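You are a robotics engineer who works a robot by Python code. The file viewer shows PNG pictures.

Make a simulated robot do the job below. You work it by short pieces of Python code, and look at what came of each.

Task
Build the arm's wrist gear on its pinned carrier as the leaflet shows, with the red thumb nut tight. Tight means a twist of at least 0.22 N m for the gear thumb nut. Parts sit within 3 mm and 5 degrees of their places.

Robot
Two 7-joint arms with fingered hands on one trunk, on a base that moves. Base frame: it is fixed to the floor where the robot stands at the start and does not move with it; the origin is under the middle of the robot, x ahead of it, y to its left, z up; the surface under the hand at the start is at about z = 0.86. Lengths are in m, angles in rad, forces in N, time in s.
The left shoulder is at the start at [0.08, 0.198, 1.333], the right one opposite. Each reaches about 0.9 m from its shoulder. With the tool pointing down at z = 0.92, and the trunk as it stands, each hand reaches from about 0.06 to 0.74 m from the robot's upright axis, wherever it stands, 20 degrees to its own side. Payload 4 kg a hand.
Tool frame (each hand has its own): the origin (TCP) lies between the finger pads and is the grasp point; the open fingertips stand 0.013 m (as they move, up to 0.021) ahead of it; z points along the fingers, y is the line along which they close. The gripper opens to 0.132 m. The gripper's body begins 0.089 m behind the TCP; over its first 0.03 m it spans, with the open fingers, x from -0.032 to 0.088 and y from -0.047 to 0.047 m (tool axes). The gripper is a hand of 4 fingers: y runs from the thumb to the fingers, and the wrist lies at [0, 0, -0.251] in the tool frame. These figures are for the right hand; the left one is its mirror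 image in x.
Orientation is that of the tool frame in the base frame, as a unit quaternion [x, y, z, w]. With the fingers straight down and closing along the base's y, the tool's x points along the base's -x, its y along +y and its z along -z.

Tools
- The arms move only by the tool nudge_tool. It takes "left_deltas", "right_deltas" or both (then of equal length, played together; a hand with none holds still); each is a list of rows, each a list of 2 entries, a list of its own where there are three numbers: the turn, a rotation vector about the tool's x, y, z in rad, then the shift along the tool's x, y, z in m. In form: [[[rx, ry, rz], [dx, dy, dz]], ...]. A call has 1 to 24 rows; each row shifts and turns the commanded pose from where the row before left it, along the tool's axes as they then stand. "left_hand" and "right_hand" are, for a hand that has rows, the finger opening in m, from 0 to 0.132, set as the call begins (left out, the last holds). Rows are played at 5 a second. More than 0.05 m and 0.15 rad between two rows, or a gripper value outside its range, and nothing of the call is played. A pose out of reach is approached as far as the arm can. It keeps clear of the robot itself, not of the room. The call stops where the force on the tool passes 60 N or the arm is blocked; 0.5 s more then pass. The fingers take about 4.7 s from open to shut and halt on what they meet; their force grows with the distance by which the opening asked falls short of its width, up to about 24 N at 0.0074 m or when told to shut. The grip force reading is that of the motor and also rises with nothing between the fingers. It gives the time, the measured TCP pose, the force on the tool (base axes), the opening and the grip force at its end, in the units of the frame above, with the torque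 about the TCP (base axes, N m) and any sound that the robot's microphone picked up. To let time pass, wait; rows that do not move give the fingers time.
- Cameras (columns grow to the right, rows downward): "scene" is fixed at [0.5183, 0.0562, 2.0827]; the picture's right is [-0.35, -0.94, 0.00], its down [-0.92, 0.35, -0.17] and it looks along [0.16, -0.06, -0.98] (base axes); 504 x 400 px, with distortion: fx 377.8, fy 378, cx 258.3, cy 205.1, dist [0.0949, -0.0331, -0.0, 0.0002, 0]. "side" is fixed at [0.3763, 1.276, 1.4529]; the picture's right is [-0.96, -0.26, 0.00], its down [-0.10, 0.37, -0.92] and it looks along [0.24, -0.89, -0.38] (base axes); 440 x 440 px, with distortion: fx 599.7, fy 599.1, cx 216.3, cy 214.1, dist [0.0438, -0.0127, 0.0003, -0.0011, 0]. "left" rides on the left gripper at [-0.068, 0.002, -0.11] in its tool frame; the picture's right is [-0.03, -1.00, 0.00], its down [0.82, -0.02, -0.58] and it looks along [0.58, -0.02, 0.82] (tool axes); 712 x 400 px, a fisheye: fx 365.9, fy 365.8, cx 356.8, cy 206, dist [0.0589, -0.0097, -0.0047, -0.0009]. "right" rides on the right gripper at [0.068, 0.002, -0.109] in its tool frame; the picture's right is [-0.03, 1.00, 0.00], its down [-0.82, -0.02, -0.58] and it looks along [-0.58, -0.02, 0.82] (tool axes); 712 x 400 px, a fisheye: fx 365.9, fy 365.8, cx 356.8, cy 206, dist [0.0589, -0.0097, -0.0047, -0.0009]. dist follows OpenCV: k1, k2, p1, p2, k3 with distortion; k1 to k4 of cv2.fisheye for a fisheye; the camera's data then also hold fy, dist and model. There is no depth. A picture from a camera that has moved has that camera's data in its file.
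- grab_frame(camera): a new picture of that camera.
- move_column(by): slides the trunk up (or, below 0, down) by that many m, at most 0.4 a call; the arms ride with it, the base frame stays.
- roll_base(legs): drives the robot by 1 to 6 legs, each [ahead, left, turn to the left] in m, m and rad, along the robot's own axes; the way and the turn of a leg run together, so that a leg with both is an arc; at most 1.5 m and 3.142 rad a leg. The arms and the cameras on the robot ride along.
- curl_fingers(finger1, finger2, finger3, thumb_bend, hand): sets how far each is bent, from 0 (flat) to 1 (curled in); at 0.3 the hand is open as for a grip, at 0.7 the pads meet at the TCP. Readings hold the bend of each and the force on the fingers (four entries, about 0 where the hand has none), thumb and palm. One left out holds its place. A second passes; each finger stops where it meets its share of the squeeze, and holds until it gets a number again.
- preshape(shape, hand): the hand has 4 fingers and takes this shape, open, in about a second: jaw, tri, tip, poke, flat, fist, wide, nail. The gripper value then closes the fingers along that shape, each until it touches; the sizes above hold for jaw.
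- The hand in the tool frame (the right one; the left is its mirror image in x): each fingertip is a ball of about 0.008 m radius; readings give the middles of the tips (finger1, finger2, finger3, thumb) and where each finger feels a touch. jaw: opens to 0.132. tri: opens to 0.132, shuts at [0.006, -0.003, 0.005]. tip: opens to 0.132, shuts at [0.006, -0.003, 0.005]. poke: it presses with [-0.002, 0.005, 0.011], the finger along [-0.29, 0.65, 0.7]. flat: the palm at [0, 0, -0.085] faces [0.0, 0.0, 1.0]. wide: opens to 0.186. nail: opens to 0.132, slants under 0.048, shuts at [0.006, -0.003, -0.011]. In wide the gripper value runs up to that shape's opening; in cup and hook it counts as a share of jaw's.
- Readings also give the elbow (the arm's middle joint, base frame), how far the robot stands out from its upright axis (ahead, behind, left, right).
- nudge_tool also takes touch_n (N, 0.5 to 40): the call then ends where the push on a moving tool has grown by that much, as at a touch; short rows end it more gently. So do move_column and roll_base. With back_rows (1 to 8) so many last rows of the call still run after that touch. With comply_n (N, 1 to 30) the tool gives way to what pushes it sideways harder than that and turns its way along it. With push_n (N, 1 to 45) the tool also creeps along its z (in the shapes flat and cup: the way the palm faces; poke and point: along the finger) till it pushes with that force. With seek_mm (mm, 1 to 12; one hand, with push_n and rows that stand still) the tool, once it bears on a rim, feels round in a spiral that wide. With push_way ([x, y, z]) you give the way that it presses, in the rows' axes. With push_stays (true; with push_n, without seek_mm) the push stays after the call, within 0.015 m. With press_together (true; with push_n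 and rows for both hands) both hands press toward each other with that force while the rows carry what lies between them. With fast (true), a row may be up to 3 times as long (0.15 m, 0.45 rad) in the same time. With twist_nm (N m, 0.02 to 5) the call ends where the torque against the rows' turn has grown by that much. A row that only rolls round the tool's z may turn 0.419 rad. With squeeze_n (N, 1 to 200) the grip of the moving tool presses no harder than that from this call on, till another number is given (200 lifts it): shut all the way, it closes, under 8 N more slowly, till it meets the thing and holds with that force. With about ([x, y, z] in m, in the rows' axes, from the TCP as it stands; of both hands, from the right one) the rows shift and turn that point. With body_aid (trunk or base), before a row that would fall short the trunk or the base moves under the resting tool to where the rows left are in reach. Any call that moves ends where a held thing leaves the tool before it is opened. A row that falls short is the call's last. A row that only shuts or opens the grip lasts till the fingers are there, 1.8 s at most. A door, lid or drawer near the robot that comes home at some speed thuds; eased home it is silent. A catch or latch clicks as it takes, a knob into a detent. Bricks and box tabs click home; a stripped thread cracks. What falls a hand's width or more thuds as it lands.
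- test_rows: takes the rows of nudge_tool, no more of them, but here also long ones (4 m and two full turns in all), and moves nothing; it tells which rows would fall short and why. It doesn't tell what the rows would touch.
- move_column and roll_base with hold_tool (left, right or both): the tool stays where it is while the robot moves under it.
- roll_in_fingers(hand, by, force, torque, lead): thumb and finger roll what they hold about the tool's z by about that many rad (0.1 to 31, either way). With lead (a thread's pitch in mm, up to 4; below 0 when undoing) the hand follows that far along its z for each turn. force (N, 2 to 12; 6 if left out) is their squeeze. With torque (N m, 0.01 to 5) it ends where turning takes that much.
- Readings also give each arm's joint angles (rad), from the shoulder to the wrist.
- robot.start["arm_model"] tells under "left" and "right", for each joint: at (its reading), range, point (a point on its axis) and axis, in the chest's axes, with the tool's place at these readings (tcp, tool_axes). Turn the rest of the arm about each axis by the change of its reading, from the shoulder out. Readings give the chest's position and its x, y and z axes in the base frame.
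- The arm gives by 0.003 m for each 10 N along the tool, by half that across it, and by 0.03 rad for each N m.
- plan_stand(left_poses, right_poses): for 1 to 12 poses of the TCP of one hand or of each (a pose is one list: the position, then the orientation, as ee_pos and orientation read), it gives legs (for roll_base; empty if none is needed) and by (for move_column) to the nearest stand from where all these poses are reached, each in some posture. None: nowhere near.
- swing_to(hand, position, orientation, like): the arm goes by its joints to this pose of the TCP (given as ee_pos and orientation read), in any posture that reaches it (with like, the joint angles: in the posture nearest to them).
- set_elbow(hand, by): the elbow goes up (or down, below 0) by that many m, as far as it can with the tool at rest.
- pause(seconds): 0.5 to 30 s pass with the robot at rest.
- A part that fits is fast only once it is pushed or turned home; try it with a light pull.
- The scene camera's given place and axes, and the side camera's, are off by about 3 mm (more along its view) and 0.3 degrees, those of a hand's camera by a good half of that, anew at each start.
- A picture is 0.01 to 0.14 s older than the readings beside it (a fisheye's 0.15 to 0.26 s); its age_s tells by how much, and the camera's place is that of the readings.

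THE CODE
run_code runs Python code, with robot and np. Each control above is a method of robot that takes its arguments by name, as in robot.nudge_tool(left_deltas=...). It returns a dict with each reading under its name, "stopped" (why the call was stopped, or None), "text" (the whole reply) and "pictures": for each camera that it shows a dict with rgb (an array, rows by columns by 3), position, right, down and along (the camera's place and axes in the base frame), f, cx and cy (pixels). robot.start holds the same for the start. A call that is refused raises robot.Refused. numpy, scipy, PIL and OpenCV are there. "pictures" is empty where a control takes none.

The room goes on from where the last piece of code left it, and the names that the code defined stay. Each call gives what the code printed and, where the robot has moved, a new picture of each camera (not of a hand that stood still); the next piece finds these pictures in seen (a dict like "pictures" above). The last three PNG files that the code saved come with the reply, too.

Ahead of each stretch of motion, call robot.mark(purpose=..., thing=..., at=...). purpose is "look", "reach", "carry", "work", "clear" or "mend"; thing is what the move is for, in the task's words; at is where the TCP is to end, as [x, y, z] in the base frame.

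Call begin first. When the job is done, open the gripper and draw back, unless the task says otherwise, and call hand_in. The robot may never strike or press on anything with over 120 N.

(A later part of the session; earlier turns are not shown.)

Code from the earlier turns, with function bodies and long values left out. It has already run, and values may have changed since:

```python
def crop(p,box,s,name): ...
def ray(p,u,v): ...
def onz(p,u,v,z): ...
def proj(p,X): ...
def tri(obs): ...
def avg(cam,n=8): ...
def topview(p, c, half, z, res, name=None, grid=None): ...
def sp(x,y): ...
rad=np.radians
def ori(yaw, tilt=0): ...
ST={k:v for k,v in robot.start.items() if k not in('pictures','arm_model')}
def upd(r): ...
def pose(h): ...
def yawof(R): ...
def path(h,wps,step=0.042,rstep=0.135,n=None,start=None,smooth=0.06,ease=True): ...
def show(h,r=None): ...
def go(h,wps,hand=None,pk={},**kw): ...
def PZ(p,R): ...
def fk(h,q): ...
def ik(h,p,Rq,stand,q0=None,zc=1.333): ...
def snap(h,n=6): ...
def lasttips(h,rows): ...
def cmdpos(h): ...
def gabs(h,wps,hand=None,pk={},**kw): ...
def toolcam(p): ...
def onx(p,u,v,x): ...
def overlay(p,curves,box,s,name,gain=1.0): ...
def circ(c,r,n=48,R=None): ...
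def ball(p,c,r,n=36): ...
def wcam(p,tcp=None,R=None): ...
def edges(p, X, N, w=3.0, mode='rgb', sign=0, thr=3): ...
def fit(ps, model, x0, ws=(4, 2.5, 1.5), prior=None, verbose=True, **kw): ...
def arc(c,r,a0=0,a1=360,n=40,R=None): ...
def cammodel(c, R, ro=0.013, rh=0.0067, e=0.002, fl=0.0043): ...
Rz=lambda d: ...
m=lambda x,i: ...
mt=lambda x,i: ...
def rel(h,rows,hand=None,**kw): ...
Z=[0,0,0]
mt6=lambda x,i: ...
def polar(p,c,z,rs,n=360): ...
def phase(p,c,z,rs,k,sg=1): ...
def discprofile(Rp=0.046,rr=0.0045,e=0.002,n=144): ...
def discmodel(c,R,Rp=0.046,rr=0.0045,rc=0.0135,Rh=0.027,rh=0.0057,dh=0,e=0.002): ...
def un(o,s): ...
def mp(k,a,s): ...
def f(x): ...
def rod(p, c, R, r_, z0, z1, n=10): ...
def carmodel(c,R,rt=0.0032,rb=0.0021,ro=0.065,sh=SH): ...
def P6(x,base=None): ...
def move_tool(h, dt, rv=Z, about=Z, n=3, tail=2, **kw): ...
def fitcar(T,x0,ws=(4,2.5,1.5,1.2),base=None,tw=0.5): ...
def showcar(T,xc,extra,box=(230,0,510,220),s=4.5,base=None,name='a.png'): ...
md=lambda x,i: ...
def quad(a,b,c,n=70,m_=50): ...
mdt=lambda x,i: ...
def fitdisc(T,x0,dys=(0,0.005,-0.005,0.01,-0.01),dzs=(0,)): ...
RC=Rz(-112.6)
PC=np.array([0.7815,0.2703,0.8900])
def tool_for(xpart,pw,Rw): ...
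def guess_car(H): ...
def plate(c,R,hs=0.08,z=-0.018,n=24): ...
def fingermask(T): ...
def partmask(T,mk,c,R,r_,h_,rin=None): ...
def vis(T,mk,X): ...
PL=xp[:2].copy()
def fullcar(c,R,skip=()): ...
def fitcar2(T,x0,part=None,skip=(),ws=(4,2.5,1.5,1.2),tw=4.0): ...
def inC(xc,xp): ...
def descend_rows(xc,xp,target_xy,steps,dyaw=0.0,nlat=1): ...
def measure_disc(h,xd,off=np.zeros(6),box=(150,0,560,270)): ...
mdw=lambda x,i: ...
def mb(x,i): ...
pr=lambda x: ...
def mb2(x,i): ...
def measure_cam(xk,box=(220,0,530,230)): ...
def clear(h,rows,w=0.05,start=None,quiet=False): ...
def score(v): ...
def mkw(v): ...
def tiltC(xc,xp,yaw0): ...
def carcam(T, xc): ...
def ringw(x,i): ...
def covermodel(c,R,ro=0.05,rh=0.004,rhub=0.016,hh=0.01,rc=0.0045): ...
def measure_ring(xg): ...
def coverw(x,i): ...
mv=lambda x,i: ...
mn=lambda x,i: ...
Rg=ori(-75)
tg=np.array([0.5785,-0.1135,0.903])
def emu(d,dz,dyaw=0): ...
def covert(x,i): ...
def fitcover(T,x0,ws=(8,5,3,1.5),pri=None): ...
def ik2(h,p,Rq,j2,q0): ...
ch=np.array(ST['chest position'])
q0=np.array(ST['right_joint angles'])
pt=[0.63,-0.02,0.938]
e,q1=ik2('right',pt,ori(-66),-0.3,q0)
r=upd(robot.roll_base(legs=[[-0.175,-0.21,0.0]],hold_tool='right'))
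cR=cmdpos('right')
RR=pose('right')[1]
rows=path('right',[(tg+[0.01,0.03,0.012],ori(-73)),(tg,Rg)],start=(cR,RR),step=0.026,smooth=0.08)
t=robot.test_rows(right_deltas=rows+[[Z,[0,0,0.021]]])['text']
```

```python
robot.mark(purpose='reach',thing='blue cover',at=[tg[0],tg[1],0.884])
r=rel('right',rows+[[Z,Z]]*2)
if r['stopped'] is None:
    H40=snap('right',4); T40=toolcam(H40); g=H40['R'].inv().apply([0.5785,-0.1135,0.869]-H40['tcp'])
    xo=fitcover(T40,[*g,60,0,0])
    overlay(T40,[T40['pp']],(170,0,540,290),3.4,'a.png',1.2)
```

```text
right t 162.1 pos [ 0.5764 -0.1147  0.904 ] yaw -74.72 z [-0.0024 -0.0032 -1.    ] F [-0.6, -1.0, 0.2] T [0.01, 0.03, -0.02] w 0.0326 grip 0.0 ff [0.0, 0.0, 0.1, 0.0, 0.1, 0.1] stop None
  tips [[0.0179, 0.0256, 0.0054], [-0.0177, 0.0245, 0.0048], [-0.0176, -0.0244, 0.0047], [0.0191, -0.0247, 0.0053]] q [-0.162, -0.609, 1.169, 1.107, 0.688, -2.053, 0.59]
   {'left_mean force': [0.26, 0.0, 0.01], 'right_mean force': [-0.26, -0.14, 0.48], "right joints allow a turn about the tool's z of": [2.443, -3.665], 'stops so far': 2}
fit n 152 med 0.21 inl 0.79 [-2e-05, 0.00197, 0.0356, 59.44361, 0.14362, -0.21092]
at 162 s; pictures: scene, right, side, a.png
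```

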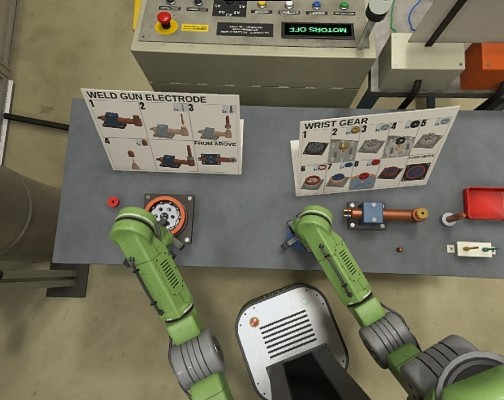

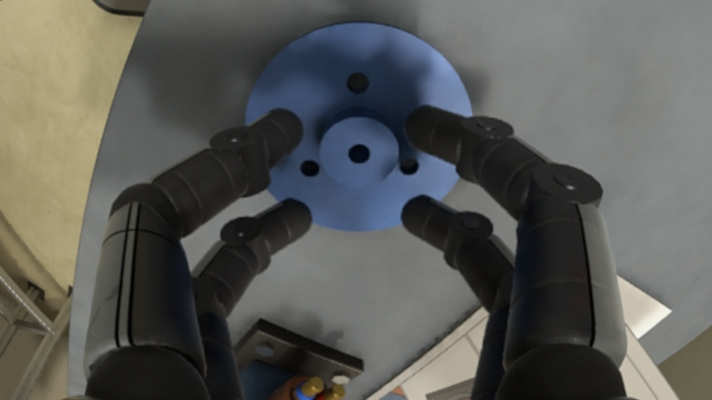

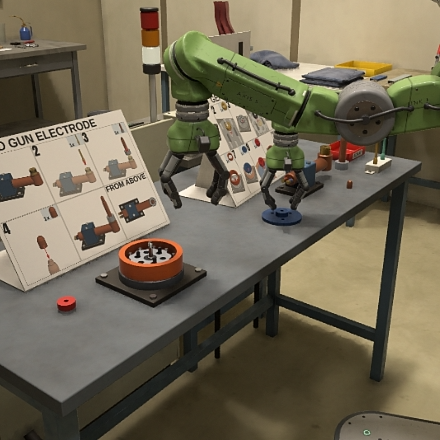

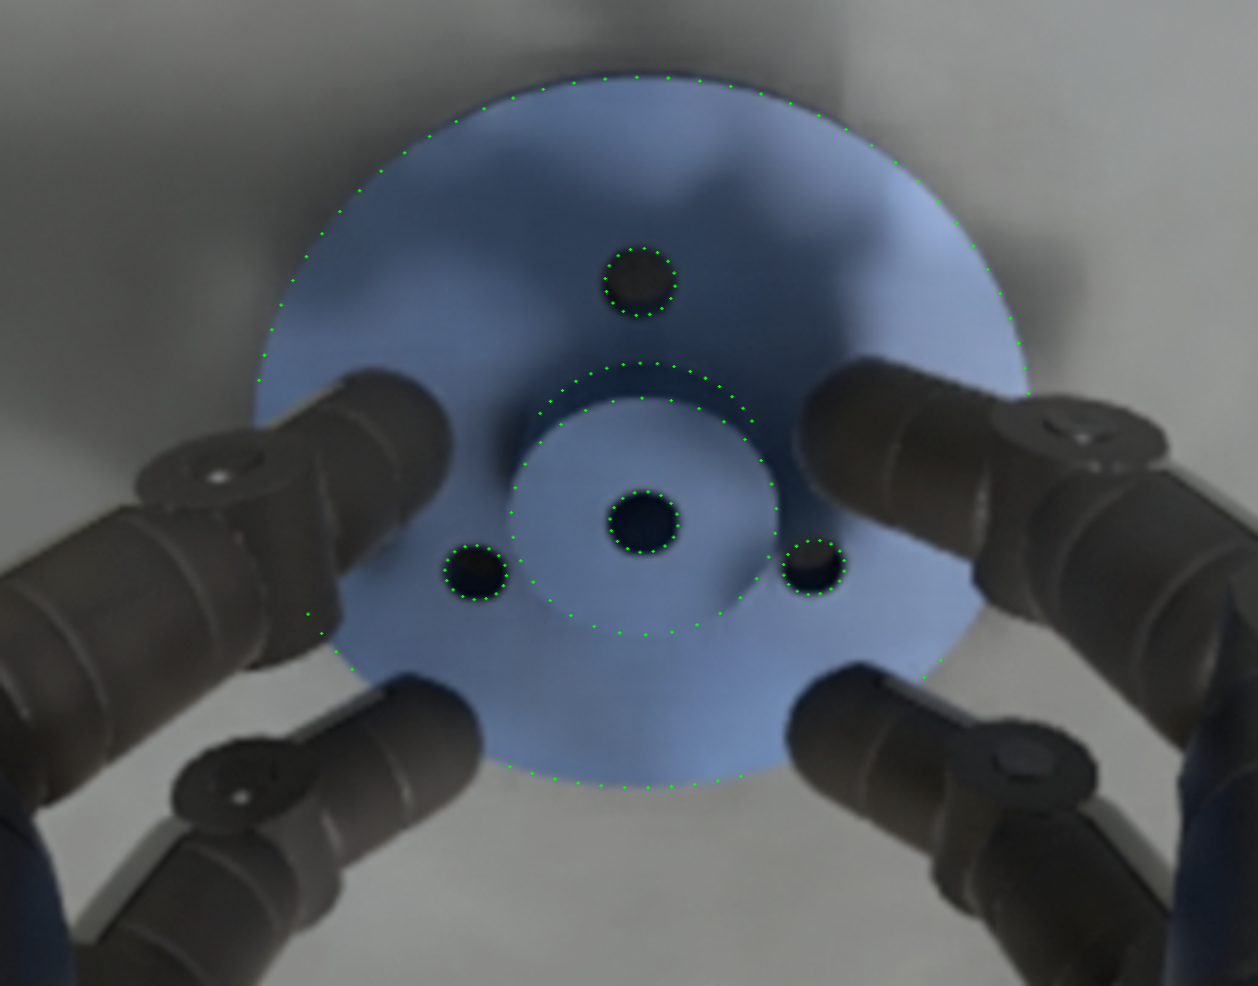

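```python
r=move_tool('right',[0.0,0.0016,0.0201],Z,Z,n=4,tail=2)
H41=snap('right',4); T41=toolcam(H41); xo=fitcover(T41,[0,0,0.0155,*xo[3:]])
if abs(xo[0])<0.002 and abs(xo[1])<0.003 and xo[2]<0.0168 and max(ST['right_finger forces'])<2:
    r=rel('right',[[Z,[xo[0]*0.8,xo[1]*0.6,min(0.001,xo[2]-0.0152)]]]+[[Z,Z]]*7,hand=0.0,squeeze_n=10)
    H41=snap('right',4); T41=toolcam(H41); xo=fitcover(T41,[0,0,0.0155,*xo[3:]])
overlay(T41,[T41['pp']],(170,0,540,290),3.4,'a.png',1.2)
```

```text
right t 163.3 pos [ 0.58   -0.1125  0.8847] yaw -74.72 z [-0.0024 -0.0032 -1.    ] F [0.1, 0.3, 0.1] T [-0.01, -0.02, 0.0] w 0.0326 grip 0.2 ff [0.0, 0.0, 0.0, 0.1, 0.0, 0.0] stop None
  tips [[0.0179, 0.0256, 0.0054], [-0.0177, 0.0245, 0.0048], [-0.0176, -0.0244, 0.0047], [0.0191, -0.0247, 0.0053]] q [-0.168, -0.567, 1.11, 1.077, 0.651, -1.983, 0.557]
   {'left_mean force': [-0.36, -0.19, 0.34], 'right_mean force': [-0.26, 0.11, -0.22], "right joints allow a turn about the tool's z of": [2.618, -3.665], 'stops so far': 2}
fit n 139 med 0.27 inl 0.72 [-0.00139, -0.00098, 0.01485, 59.02584, -0.13856, -0.14594]
right t 165.8 pos [ 0.5791 -0.1145  0.8837] yaw -74.72 z [-0.0024 -0.0032 -1.    ] F [-0.9, 0.1, 0.1] T [0.01, -0.01, 0.0] w 0.0001 grip 9.9 ff [11.4, 11.6, 11.2, 0.1, 11.3, 0.1] stop None
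  tips [[0.0182, 0.0079, 0.0045], [-0.0174, 0.0072, 0.0058], [-0.0178, -0.0076, 0.005], [0.0203, -0.0029, 0.0047]] q [-0.164, -0.569, 1.114, 1.079, 0.651, -1.986, 0.555]
   {'left_mean force': [-0.05, -0.11, -0.06], 'right_mean force': [0.12, -0.19, 0.24], 'right_touch': [[0.0138, 0.0064, 0.005], [-0.0142, 0.0059, 0.0049], [-0.0135, -0.0047, 0.0049], [0.0155, -0.0025, 0.0049]], "right joints allow a turn about the tool's z of": [2.618, -3.665], 'stops so far': 2}
fit n 86 med 0.24 inl 0.79 [0.00025, 0.00067, 0.01455, 57.1017, 0.75046, -0.07]
at 166 s; pictures: scene, right, side, a.png
```

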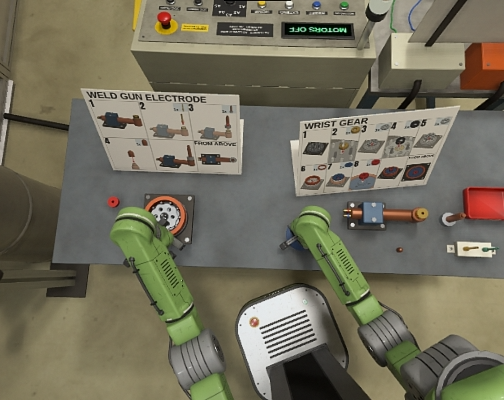

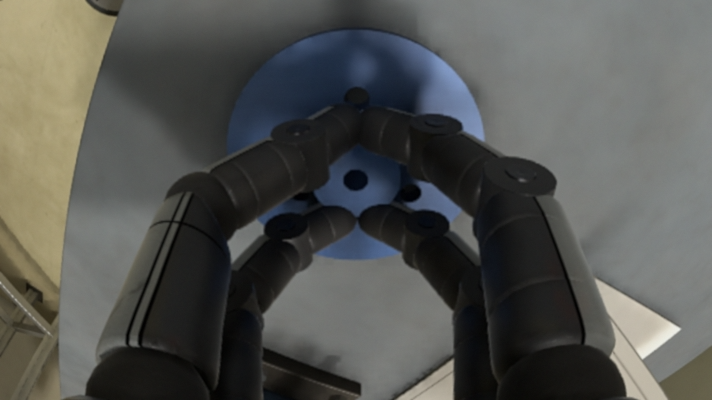

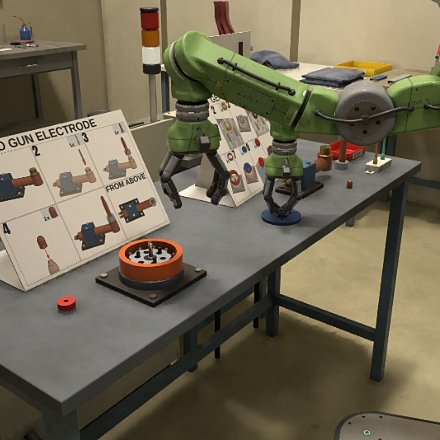

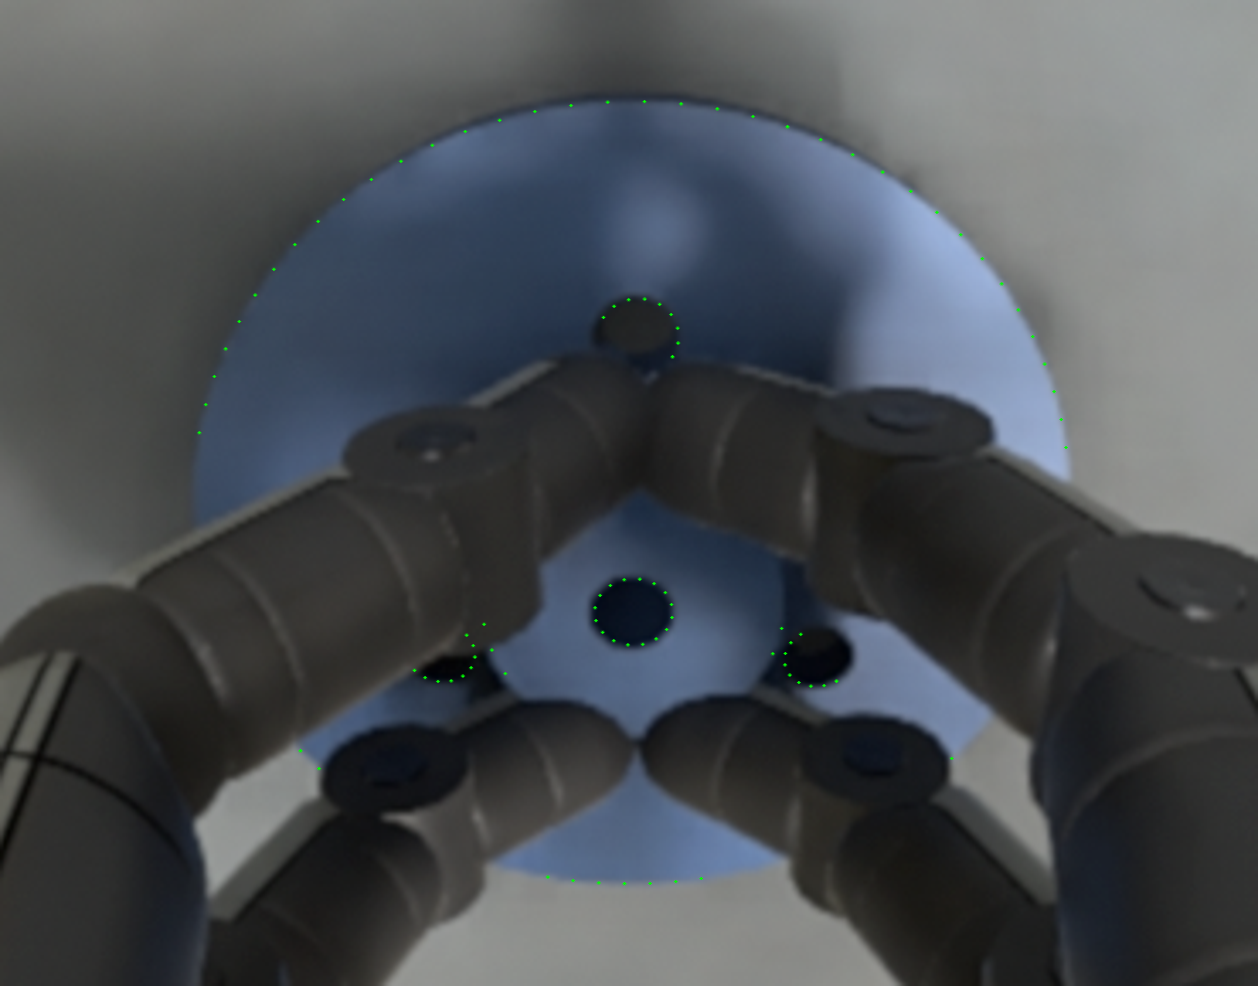

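```python
robot.mark(purpose='carry',thing='blue cover',at=[0.7815,0.2703,0.935])
r=rel('right',[[Z,[0,0,-k]] for k in (0.002,0.004,0.006,0.004,0,0)])
H42=snap('right',4); T42=toolcam(H42); xo=fitcover(T42,xo)
overlay(T42,[T42['pp']],(170,0,540,290),3.4,'a.png',1.2)
DRV=np.array([0.175,0.21,0])
tp,Rt=tool_for(np.r_[xo[:4],0,0],PC+[0,0,0.0542+0.008+0.012],RC*Rz(120))
cR=cmdpos('right'); RR=pose('right')[1]
rows=path('right',[(cR+[0.005,0.02,0.045],ori(-70)),(tp-DRV,Rt)],start=(cR,RR),step=0.026,smooth=0.1)
print(tp,yawof(Rt),len(rows),robot.test_rows(right_deltas=rows)['text'])
```

```text
right t 167.7 pos [ 0.5799 -0.1137  0.9006] yaw -74.72 z [-0.0024 -0.0032 -1.    ] F [-0.5, 0.0, -2.1] T [-0.01, -0.02, -0.05] w 0.0001 grip 10.6 ff [11.3, 11.7, 11.3, 0.1, 11.2, 0.0] stop None
  tips [[0.0182, 0.0079, 0.0045], [-0.0174, 0.0072, 0.0058], [-0.0178, -0.0076, 0.005], [0.0203, -0.0029, 0.0047]] q [-0.164, -0.592, 1.159, 1.087, 0.679, -2.039, 0.585]
   {'left_mean force': [-0.01, 0.17, 0.17], 'right_mean force': [-0.03, -0.03, -2.15], 'right_touch': [[0.0137, 0.0059, 0.0048], [-0.0141, 0.0063, 0.005], [-0.0139, -0.0056, 0.0048], [0.0145, -0.0018, 0.0051]], "right joints allow a turn about the tool's z of": [2.443, -3.665], 'stops so far': 2}
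fit n 88 med 0.27 inl 0.77 [0.00031, 0.00055, 0.01457, 57.08584, 0.51291, -0.28591]
[0.7813 0.2697 0.9788] -49.68583566035681 10 every row is in reach
right fingertips at the last pose, as now bent (base frame): [[0.602, 0.078, 0.975], [0.625, 0.051, 0.975], [0.612, 0.04, 0.975], [0.591, 0.072, 0.975]]
at 168 s; pictures: scene, right, side, a.png
```

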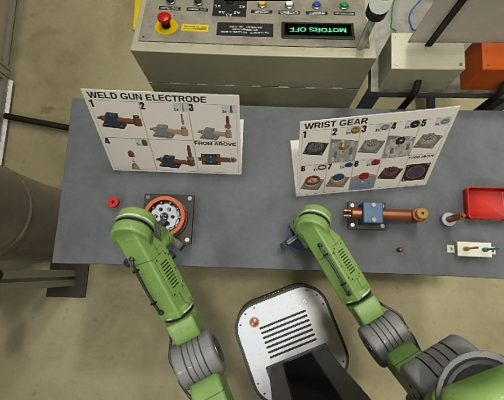

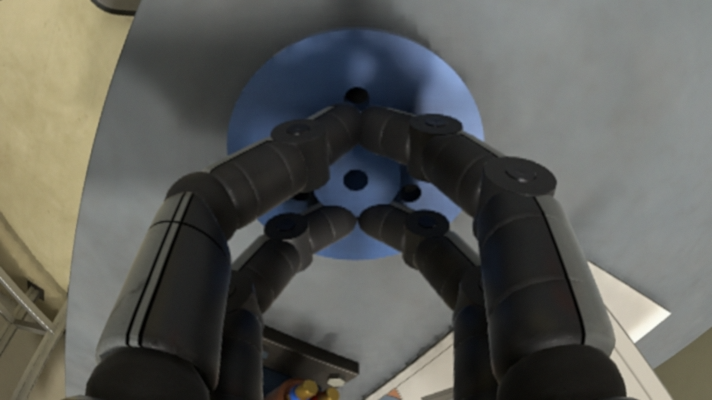

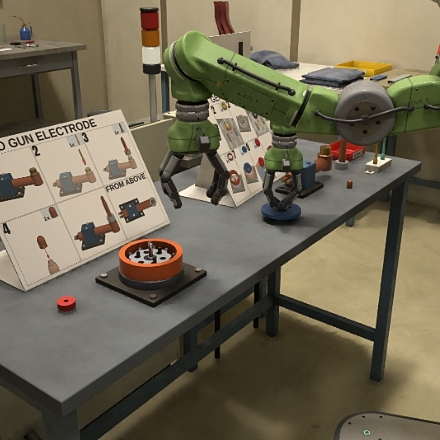

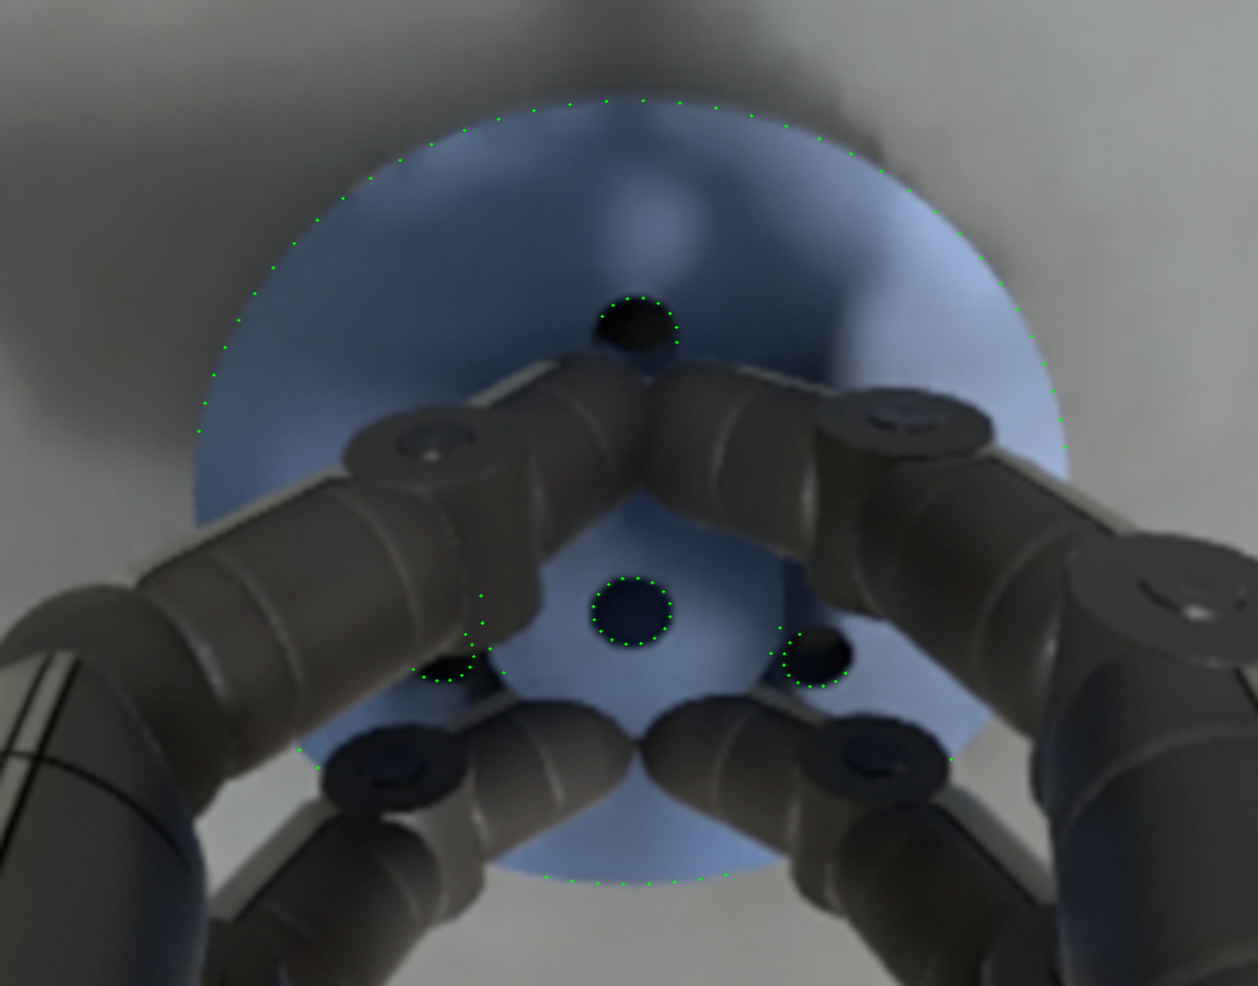

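```python
r=rel('right',rows)
def measure_cover(xo,off=np.zeros(6)):
    H=snap('right',6); T=toolcam(H); xo=fitcover(T,xo,(2.5,1.5,1.2)); g=guess_car(H)
    mk=partmask(T,fingermask(T),*P6(xo),0.0512,0.008); c_,R_=P6(g+off); mkr=partmask(T,mk,c_+R_.apply([0,0,0.0315]),R_,0.066,0.0315)
    def model(x):
        c_,R_=P6(x); cr=c_+R_.apply(RINGOFF); cm=carmodel(c_,R_,0.00312,0.00212,0.0649)
        return plate(c_,R_,*PL,n=48)+[(*arc(cr,0.0633,n=90,R=R_),{}),(*arc(cr,0.0516,n=80,R=R_),{})]+cm[1:11]
    mkp=partmask(T,mk,c_+R_.apply([0,0,0.0315]),R_,0.066,0.009,0.051)
    V=[vis(T,mkr if k<4 else mk if k<6 else mkp,X) for k,(X,N,o) in enumerate(model(g+off))]
    mm=lambda x,i:[(X[v],N[v],o) for (X,N,o),v in zip(model(x),V) if v.sum()>1]
    xc=fit([T],mm,g+off,ws=(7,5,3,1.5,1.2),prior=lambda x:[(x[4]-g[4]-0.17)*4,(x[5]-g[5]+0.05)*4])
    print('cover top in carrier',inC(xc,xo)[0],tiltC(xc,xo,120),'off',xc-g)
    overlay(T,[np.vstack([c[0] for c in mm(xc,0)]),T['pp']],(140,0,580,290),3.1,'a.png',1.2); return H,T,xo,xc
RINGOFF=np.array([0.0001,-0.0004,0.0315])
if r['stopped'] is None:
    r=upd(robot.roll_base(legs=[[0.175,0.21,0.0]])); show('right',r); print(ST['robot x, y, heading']); STD=tuple(ST['robot x, y, heading'])
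    r=upd(robot.pause(seconds=0.5))
    H43,T43,xo,xc=measure_cover(xo)
```

```text
right t 170.2 pos [0.6044 0.0616 0.9805] yaw -49.90 z [ 0.0018 -0.0008 -1.    ] F [-0.5, 0.0, -1.4] T [-0.02, -0.01, 0.01] w 0.0001 grip 10.2 ff [11.4, 11.7, 11.3, 0.0, 11.4, 0.0] stop None
  tips [[0.0182, 0.0079, 0.0045], [-0.0174, 0.0072, 0.0058], [-0.0178, -0.0076, 0.005], [0.0203, -0.0029, 0.0047]] q [-0.572, -0.267, 1.257, 0.817, 0.815, -2.265, 0.693]
   {'right_touch': [[0.0139, 0.0058, 0.0053], [-0.0148, 0.006, 0.0048], [-0.0139, -0.0047, 0.0043], [0.0149, -0.0023, 0.0055]], "right joints allow a turn about the tool's z of": [2.443, -4.014], 'stops so far': 2}
right t 172.7 pos [0.78   0.2785 0.9808] yaw -49.95 z [ 0.0008  0.0018 -1.    ] F [0.3, 0.9, -3.0] T [-0.02, 0.0, -0.04] w 0.0001 grip 9.8 ff [11.5, 11.7, 11.3, 0.1, 11.3, 0.1] stop None
  tips [[0.0182, 0.0079, 0.0045], [-0.0174, 0.0072, 0.0058], [-0.0178, -0.0076, 0.005], [0.0203, -0.0029, 0.0047]] q [-0.569, -0.269, 1.257, 0.819, 0.817, -2.262, 0.688]
   {'right_touch': [[0.0137, 0.0064, 0.0053], [-0.014, 0.0059, 0.0053], [-0.0143, -0.0045, 0.0047], [0.015, -0.0017, 0.0055]], 'stops so far': 2}
[0.3402, 0.2491, -0.003]
fit n 71 med 0.24 inl 0.75 [0.00012, 0.00062, 0.01463, 56.86502, 0.75842, -0.54703]
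fit n 99 med 0.10 inl 0.94 [-0.0089, -0.00214, 0.09104, -62.72683, 0.03951, -0.93057]
cover top in carrier [-0.006  -0.0057  0.0766] [-0.6687 -0.4656 -0.4022] off [-0.0011  0.0005 -0.0003 -0.0775 -0.0644 -0.8822]
at 173 s; pictures: scene, right, left, side, a.png
```

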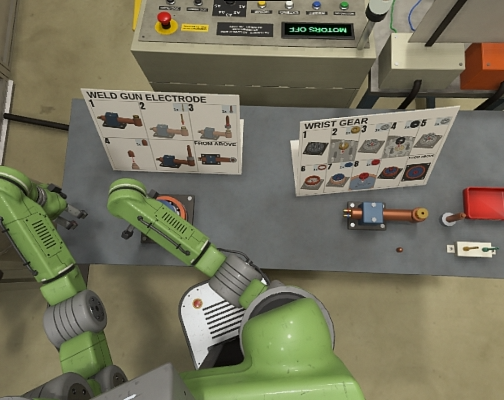

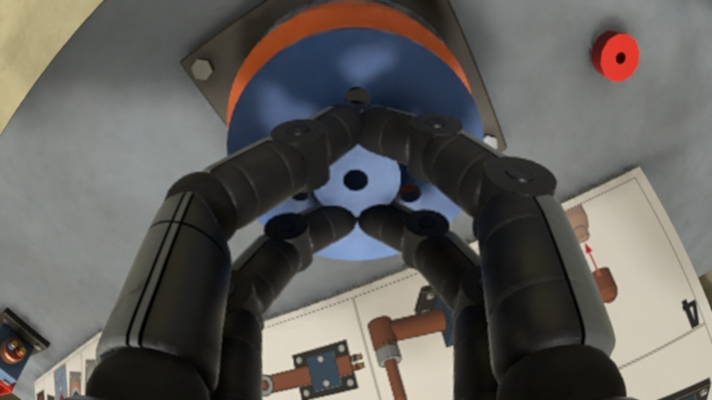

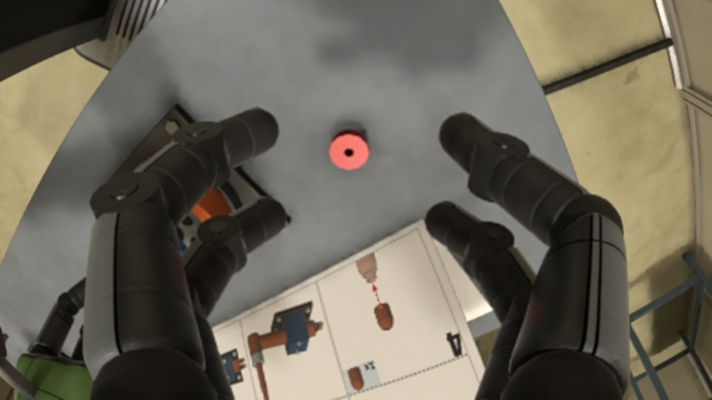

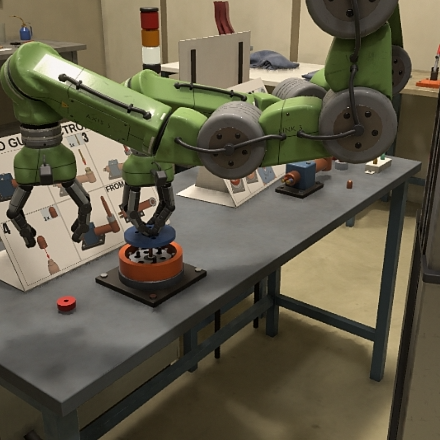

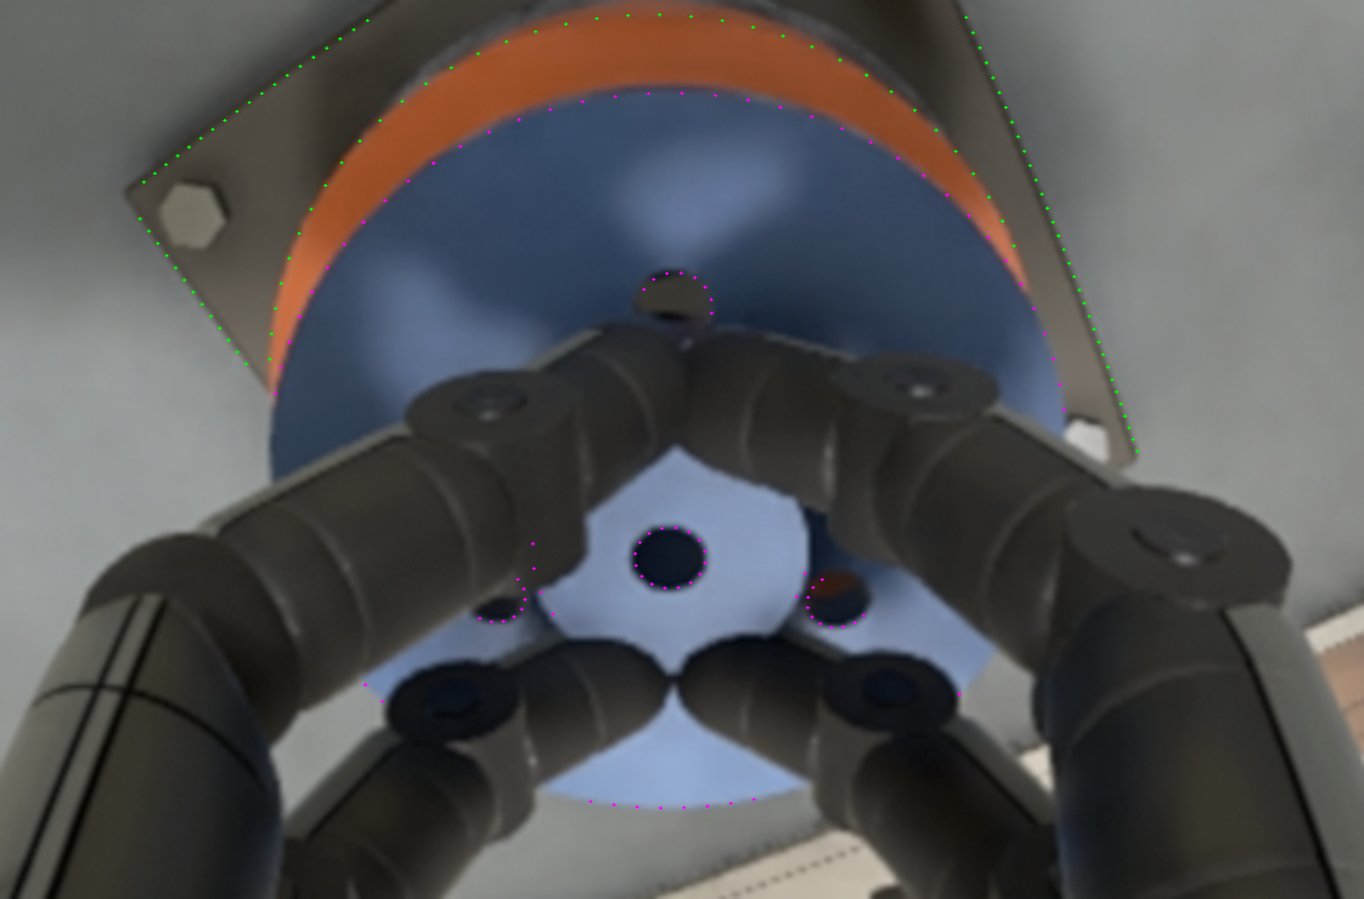

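```python
import inspect
print(pose('right'), cmdpos('right'))
print(xo, xc)
```

```text
(array([0.7784, 0.2778, 0.9814]), Rotation.from_matrix(array([[-0.6434,  0.7655,  0.0008],
                            [ 0.7655,  0.6434,  0.0018],
                            [ 0.0008,  0.0018, -1.    ]]))) [0.7779 0.2769 0.982 ]
[ 0.0001  0.0006  0.0146 56.865   0.7584 -0.547 ] [ -0.0089  -0.0021   0.091  -62.7268   0.0395  -0.9306]
at 173 s; pictures: scene, side
```

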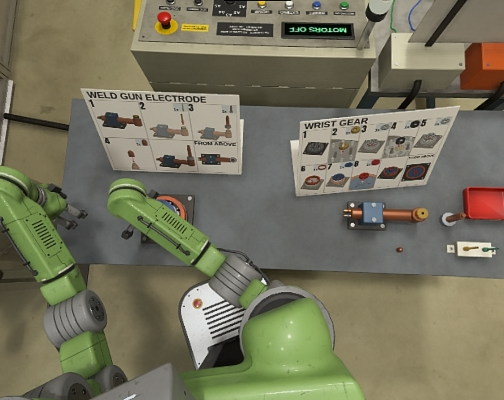

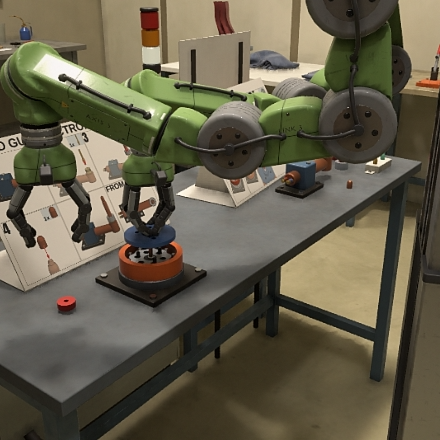

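```python
H44,T44,xo1,xc1=measure_cover(xo)
print(xo1,xc1,guess_car(H44))
g=guess_car(H44); print('by readings',inC(g,xo1)[0],tiltC(g,xo1,120))
from PIL import Image
Image.fromarray(H44['rgb']).resize((1424,800),Image.LANCZOS).save('b.png')
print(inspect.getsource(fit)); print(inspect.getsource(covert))
```

```text
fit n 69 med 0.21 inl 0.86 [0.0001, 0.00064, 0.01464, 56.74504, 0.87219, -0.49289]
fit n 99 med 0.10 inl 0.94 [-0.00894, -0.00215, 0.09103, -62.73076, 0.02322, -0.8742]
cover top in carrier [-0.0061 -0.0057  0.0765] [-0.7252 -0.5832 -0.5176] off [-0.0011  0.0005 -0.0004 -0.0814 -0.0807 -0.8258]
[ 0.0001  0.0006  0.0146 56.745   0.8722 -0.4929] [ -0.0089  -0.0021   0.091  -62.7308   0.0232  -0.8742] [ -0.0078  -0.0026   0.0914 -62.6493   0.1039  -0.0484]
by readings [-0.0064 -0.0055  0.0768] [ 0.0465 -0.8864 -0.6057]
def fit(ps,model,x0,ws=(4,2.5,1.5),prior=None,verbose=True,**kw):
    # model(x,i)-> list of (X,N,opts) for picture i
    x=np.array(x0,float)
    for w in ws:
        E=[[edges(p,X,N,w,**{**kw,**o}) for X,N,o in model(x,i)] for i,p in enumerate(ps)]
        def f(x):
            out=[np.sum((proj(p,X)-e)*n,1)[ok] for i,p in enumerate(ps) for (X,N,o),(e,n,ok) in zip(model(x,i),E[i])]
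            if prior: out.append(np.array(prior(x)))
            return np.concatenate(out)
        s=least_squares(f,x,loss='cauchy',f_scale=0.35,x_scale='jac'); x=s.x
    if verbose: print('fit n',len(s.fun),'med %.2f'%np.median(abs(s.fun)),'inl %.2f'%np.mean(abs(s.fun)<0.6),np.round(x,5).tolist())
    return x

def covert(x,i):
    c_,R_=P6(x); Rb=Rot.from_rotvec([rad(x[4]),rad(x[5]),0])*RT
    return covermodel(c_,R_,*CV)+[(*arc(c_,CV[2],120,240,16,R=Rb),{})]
at 173 s; pictures: a.png, b.png
```

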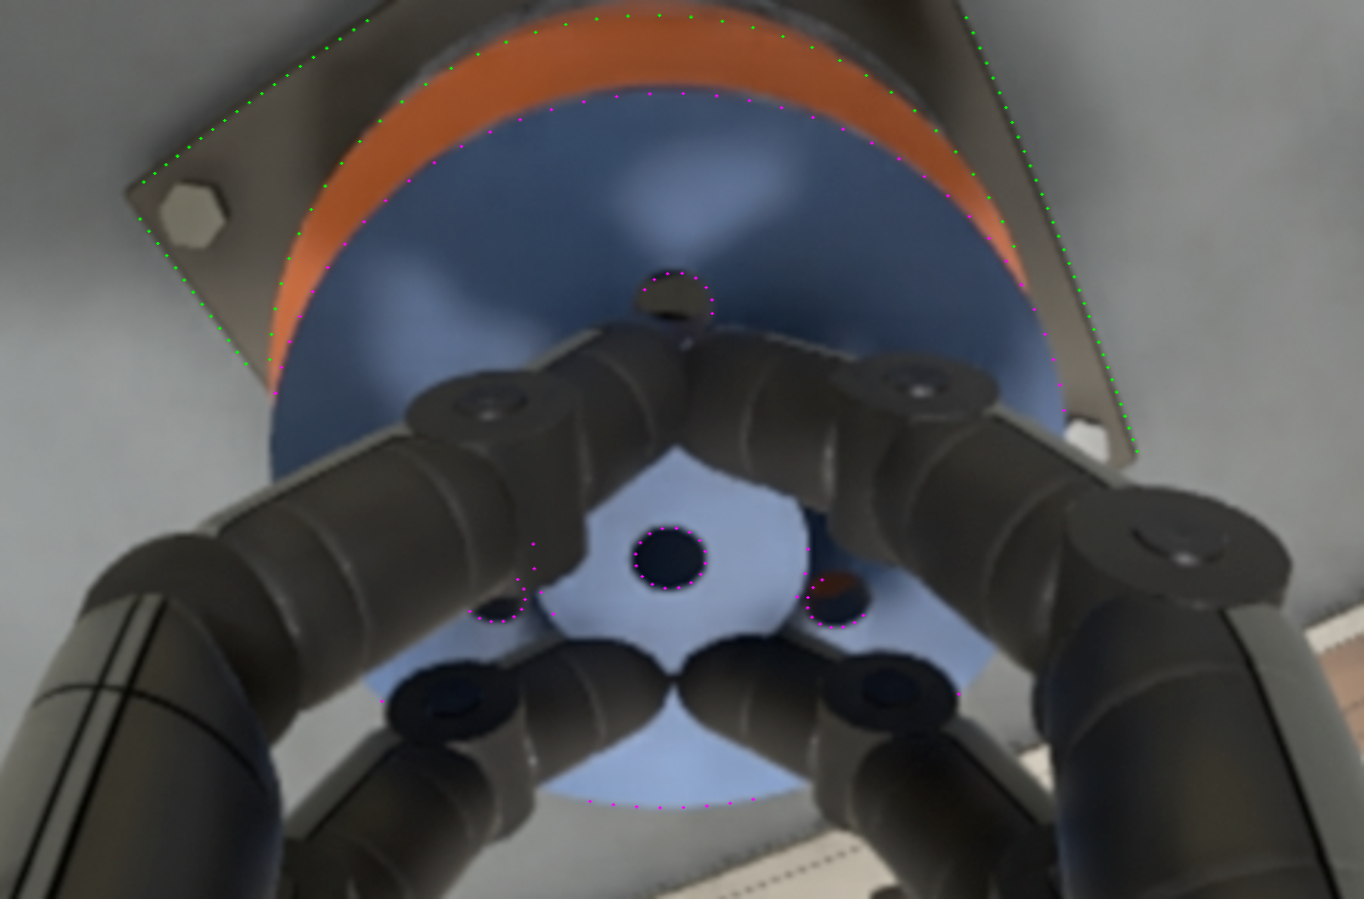

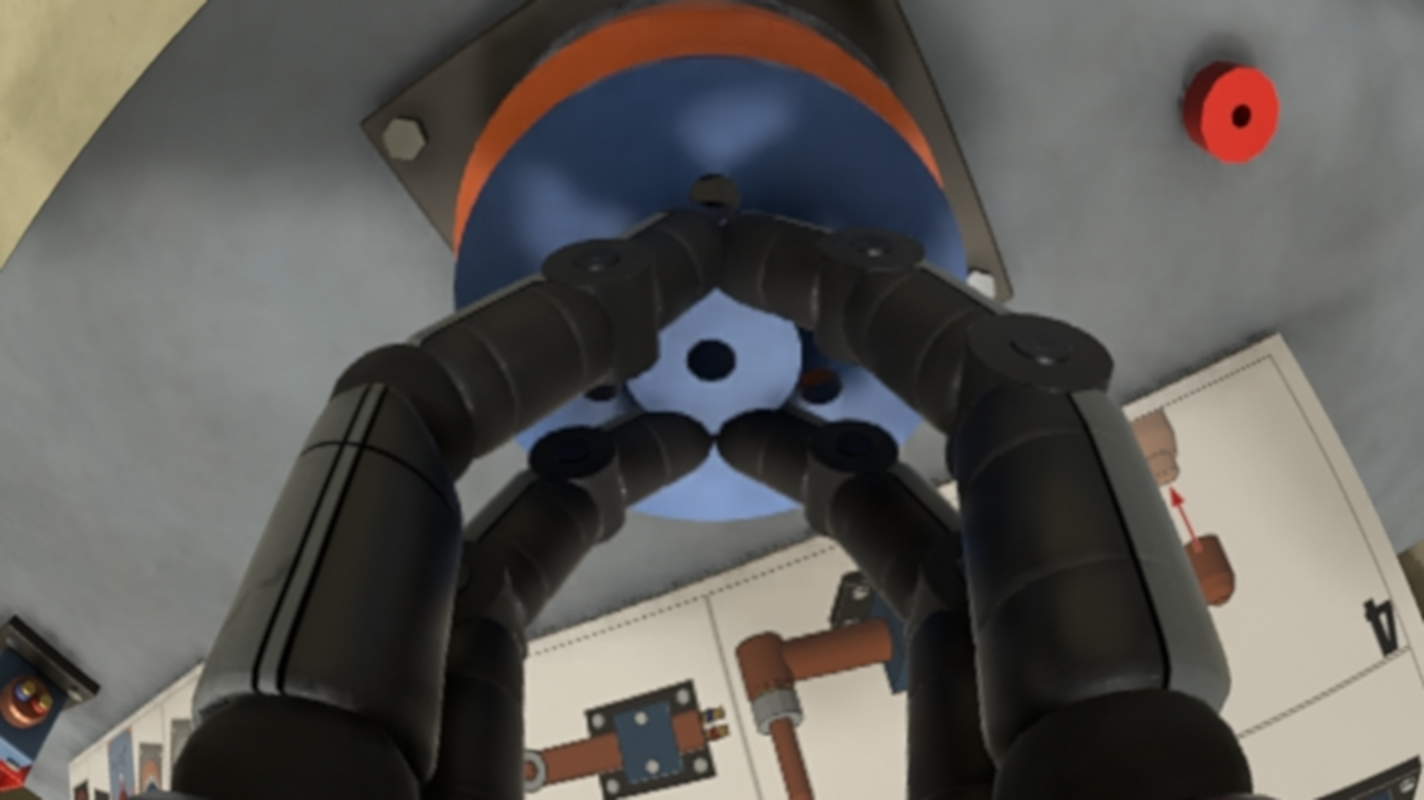

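```python
robot.mark(purpose='carry',thing='blue cover',at=[0.7815,0.2703,0.935])
r=move_tool('right',[-0.0079,-0.0030,0.0105],rv=[0,0,-rad(0.45)],n=3,tail=2)
H45,T45,xo1,xc1=measure_cover(xo)
g=guess_car(H45); print('by readings',inC(g,xo1)[0],tiltC(g,xo1,120)); print(xo1,xc1,g)
S45=avg('side',8)
```

```text
right t 174.3 pos [0.7799 0.2696 0.9709] yaw -49.54 z [-0.001   0.0027 -1.    ] F [-0.8, -0.6, -1.4] T [0.01, -0.01, -0.02] w 0.0001 grip 10.7 ff [11.5, 11.7, 11.3, 0.0, 11.4, 0.1] stop None
  tips [[0.0182, 0.0079, 0.0045], [-0.0174, 0.0072, 0.0058], [-0.0178, -0.0076, 0.005], [0.0203, -0.0029, 0.0047]] q [-0.548, -0.271, 1.225, 0.831, 0.798, -2.232, 0.639]
   {'left_mean force': [-0.15, 0.03, -0.19], 'right_mean force': [0.29, -0.27, -1.61], 'right_touch': [[0.014, 0.0053, 0.0054], [-0.0144, 0.0065, 0.005], [-0.0142, -0.0052, 0.0054], [0.015, -0.0018, 0.0044]], "right joints allow a turn about the tool's z of": [2.443, -4.014], 'stops so far': 2}
fit n 79 med 0.19 inl 0.76 [0.0001, 0.00054, 0.01476, 57.08436, 0.59647, -0.72046]
fit n 113 med 0.11 inl 0.96 [5e-05, 0.00018, 0.08046, -62.97742, 0.06796, -0.82671]
cover top in carrier [0.0002 0.0009 0.0657] [-0.335  -0.4223  0.0656] off [ 0.0008 -0.0014 -0.0004  0.0803  0.0119 -0.6746]
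by readings [ 0.0007 -0.0011  0.0661] [ 0.2609 -0.7396  0.1425]
[ 0.0001  0.0005  0.0148 57.0844  0.5965 -0.7205] [  0.       0.0002   0.0805 -62.9774   0.068   -0.8267] [ -0.0007   0.0016   0.0809 -63.0577   0.056   -0.1521]
at 174 s; pictures: scene, right, side, a.png
```

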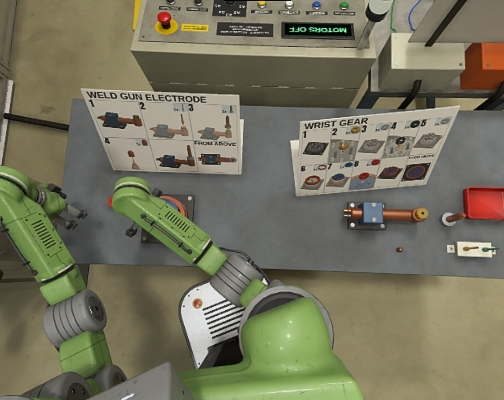

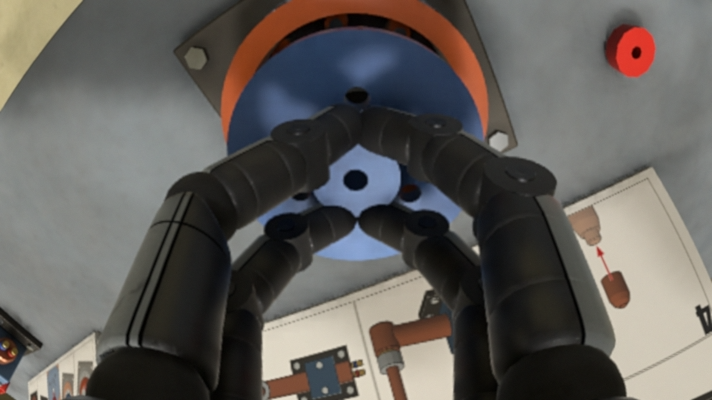

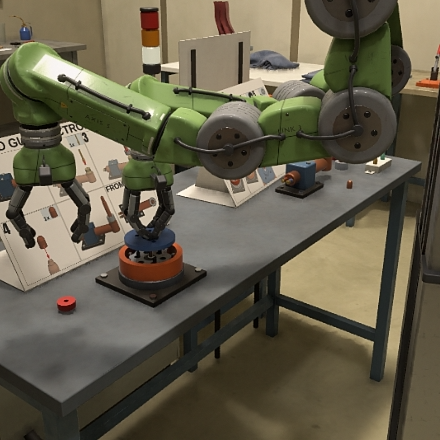

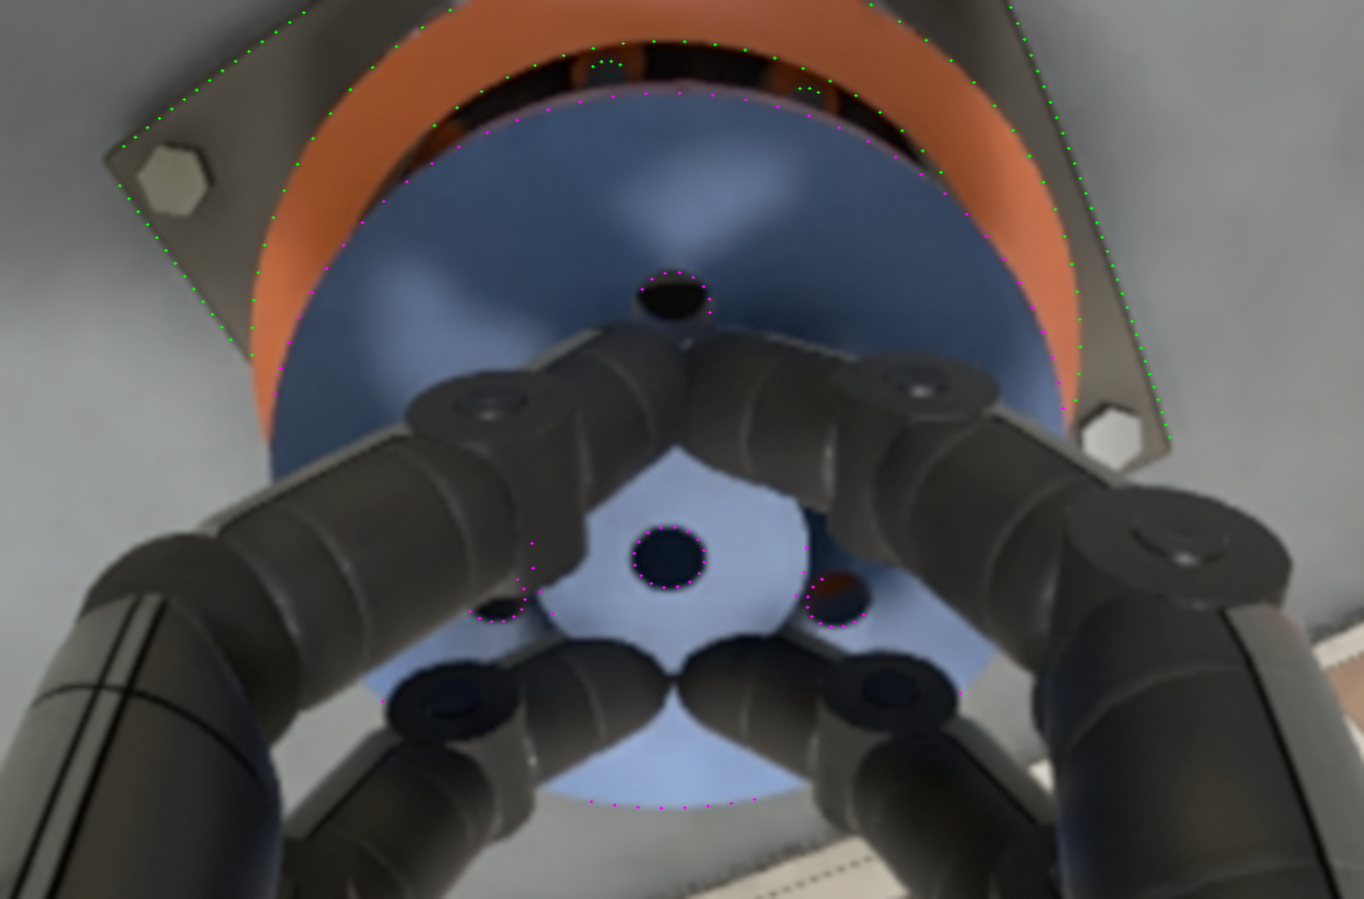

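```python
rows=[[Z,[0.0004,-0.0002,0.002]]]+[[Z,[0,0,0.003]]]*2+[[Z,[0,0,0.004]]]*4+[[Z,Z]]*2
r=rel('right',rows,touch_n=4)
H46,T46,xo1,xc1=measure_cover(xo)
g=guess_car(H46); print('by readings',inC(g,xo1)[0],tiltC(g,xo1,120)); print(xo1,xc1,g)
```

```text
right t 176.2 pos [0.7797 0.2701 0.9474] yaw -49.54 z [-0.001   0.0027 -1.    ] F [-0.2, -0.1, -1.3] T [0.01, -0.05, 0.04] w 0.0001 grip 10.2 ff [11.5, 11.9, 11.4, 0.0, 11.4, 0.0] stop None
  tips [[0.0182, 0.0079, 0.0045], [-0.0174, 0.0072, 0.0058], [-0.0178, -0.0076, 0.005], [0.0203, -0.0029, 0.0047]] q [-0.55, -0.257, 1.161, 0.834, 0.75, -2.155, 0.593]
   {'left_mean force': [0.54, 0.21, 0.21], 'right_mean force': [0.25, -0.07, -2.09], 'right_touch': [[0.0142, 0.0058, 0.0048], [-0.0141, 0.006, 0.0053], [-0.0139, -0.0049, 0.0049], [0.0152, -0.0023, 0.0056]], "right joints allow a turn about the tool's z of": [2.443, -3.84], 'stops so far': 2}
fit n 77 med 0.32 inl 0.83 [0.00027, 0.0006, 0.01469, 57.01974, 0.92435, -0.49181]
fit n 104 med 0.19 inl 0.98 [-0.00113, 6e-05, 0.05783, -62.87696, 0.11052, -0.63216]
cover top in carrier [-0.0008 -0.0006  0.0432] [-0.4953 -0.6608 -0.0987] off [ 0.     -0.0014  0.0004  0.1808  0.0545 -0.4801]
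by readings [ 0.0002 -0.0016  0.0427] [-0.0912 -0.928   0.0784]
[ 0.0003  0.0006  0.0147 57.0197  0.9244 -0.4918] [ -0.0011   0.0001   0.0578 -62.877    0.1105  -0.6322] [ -0.0012   0.0014   0.0574 -63.0577   0.056   -0.1521]
at 176 s; pictures: scene, right, side, a.png
```

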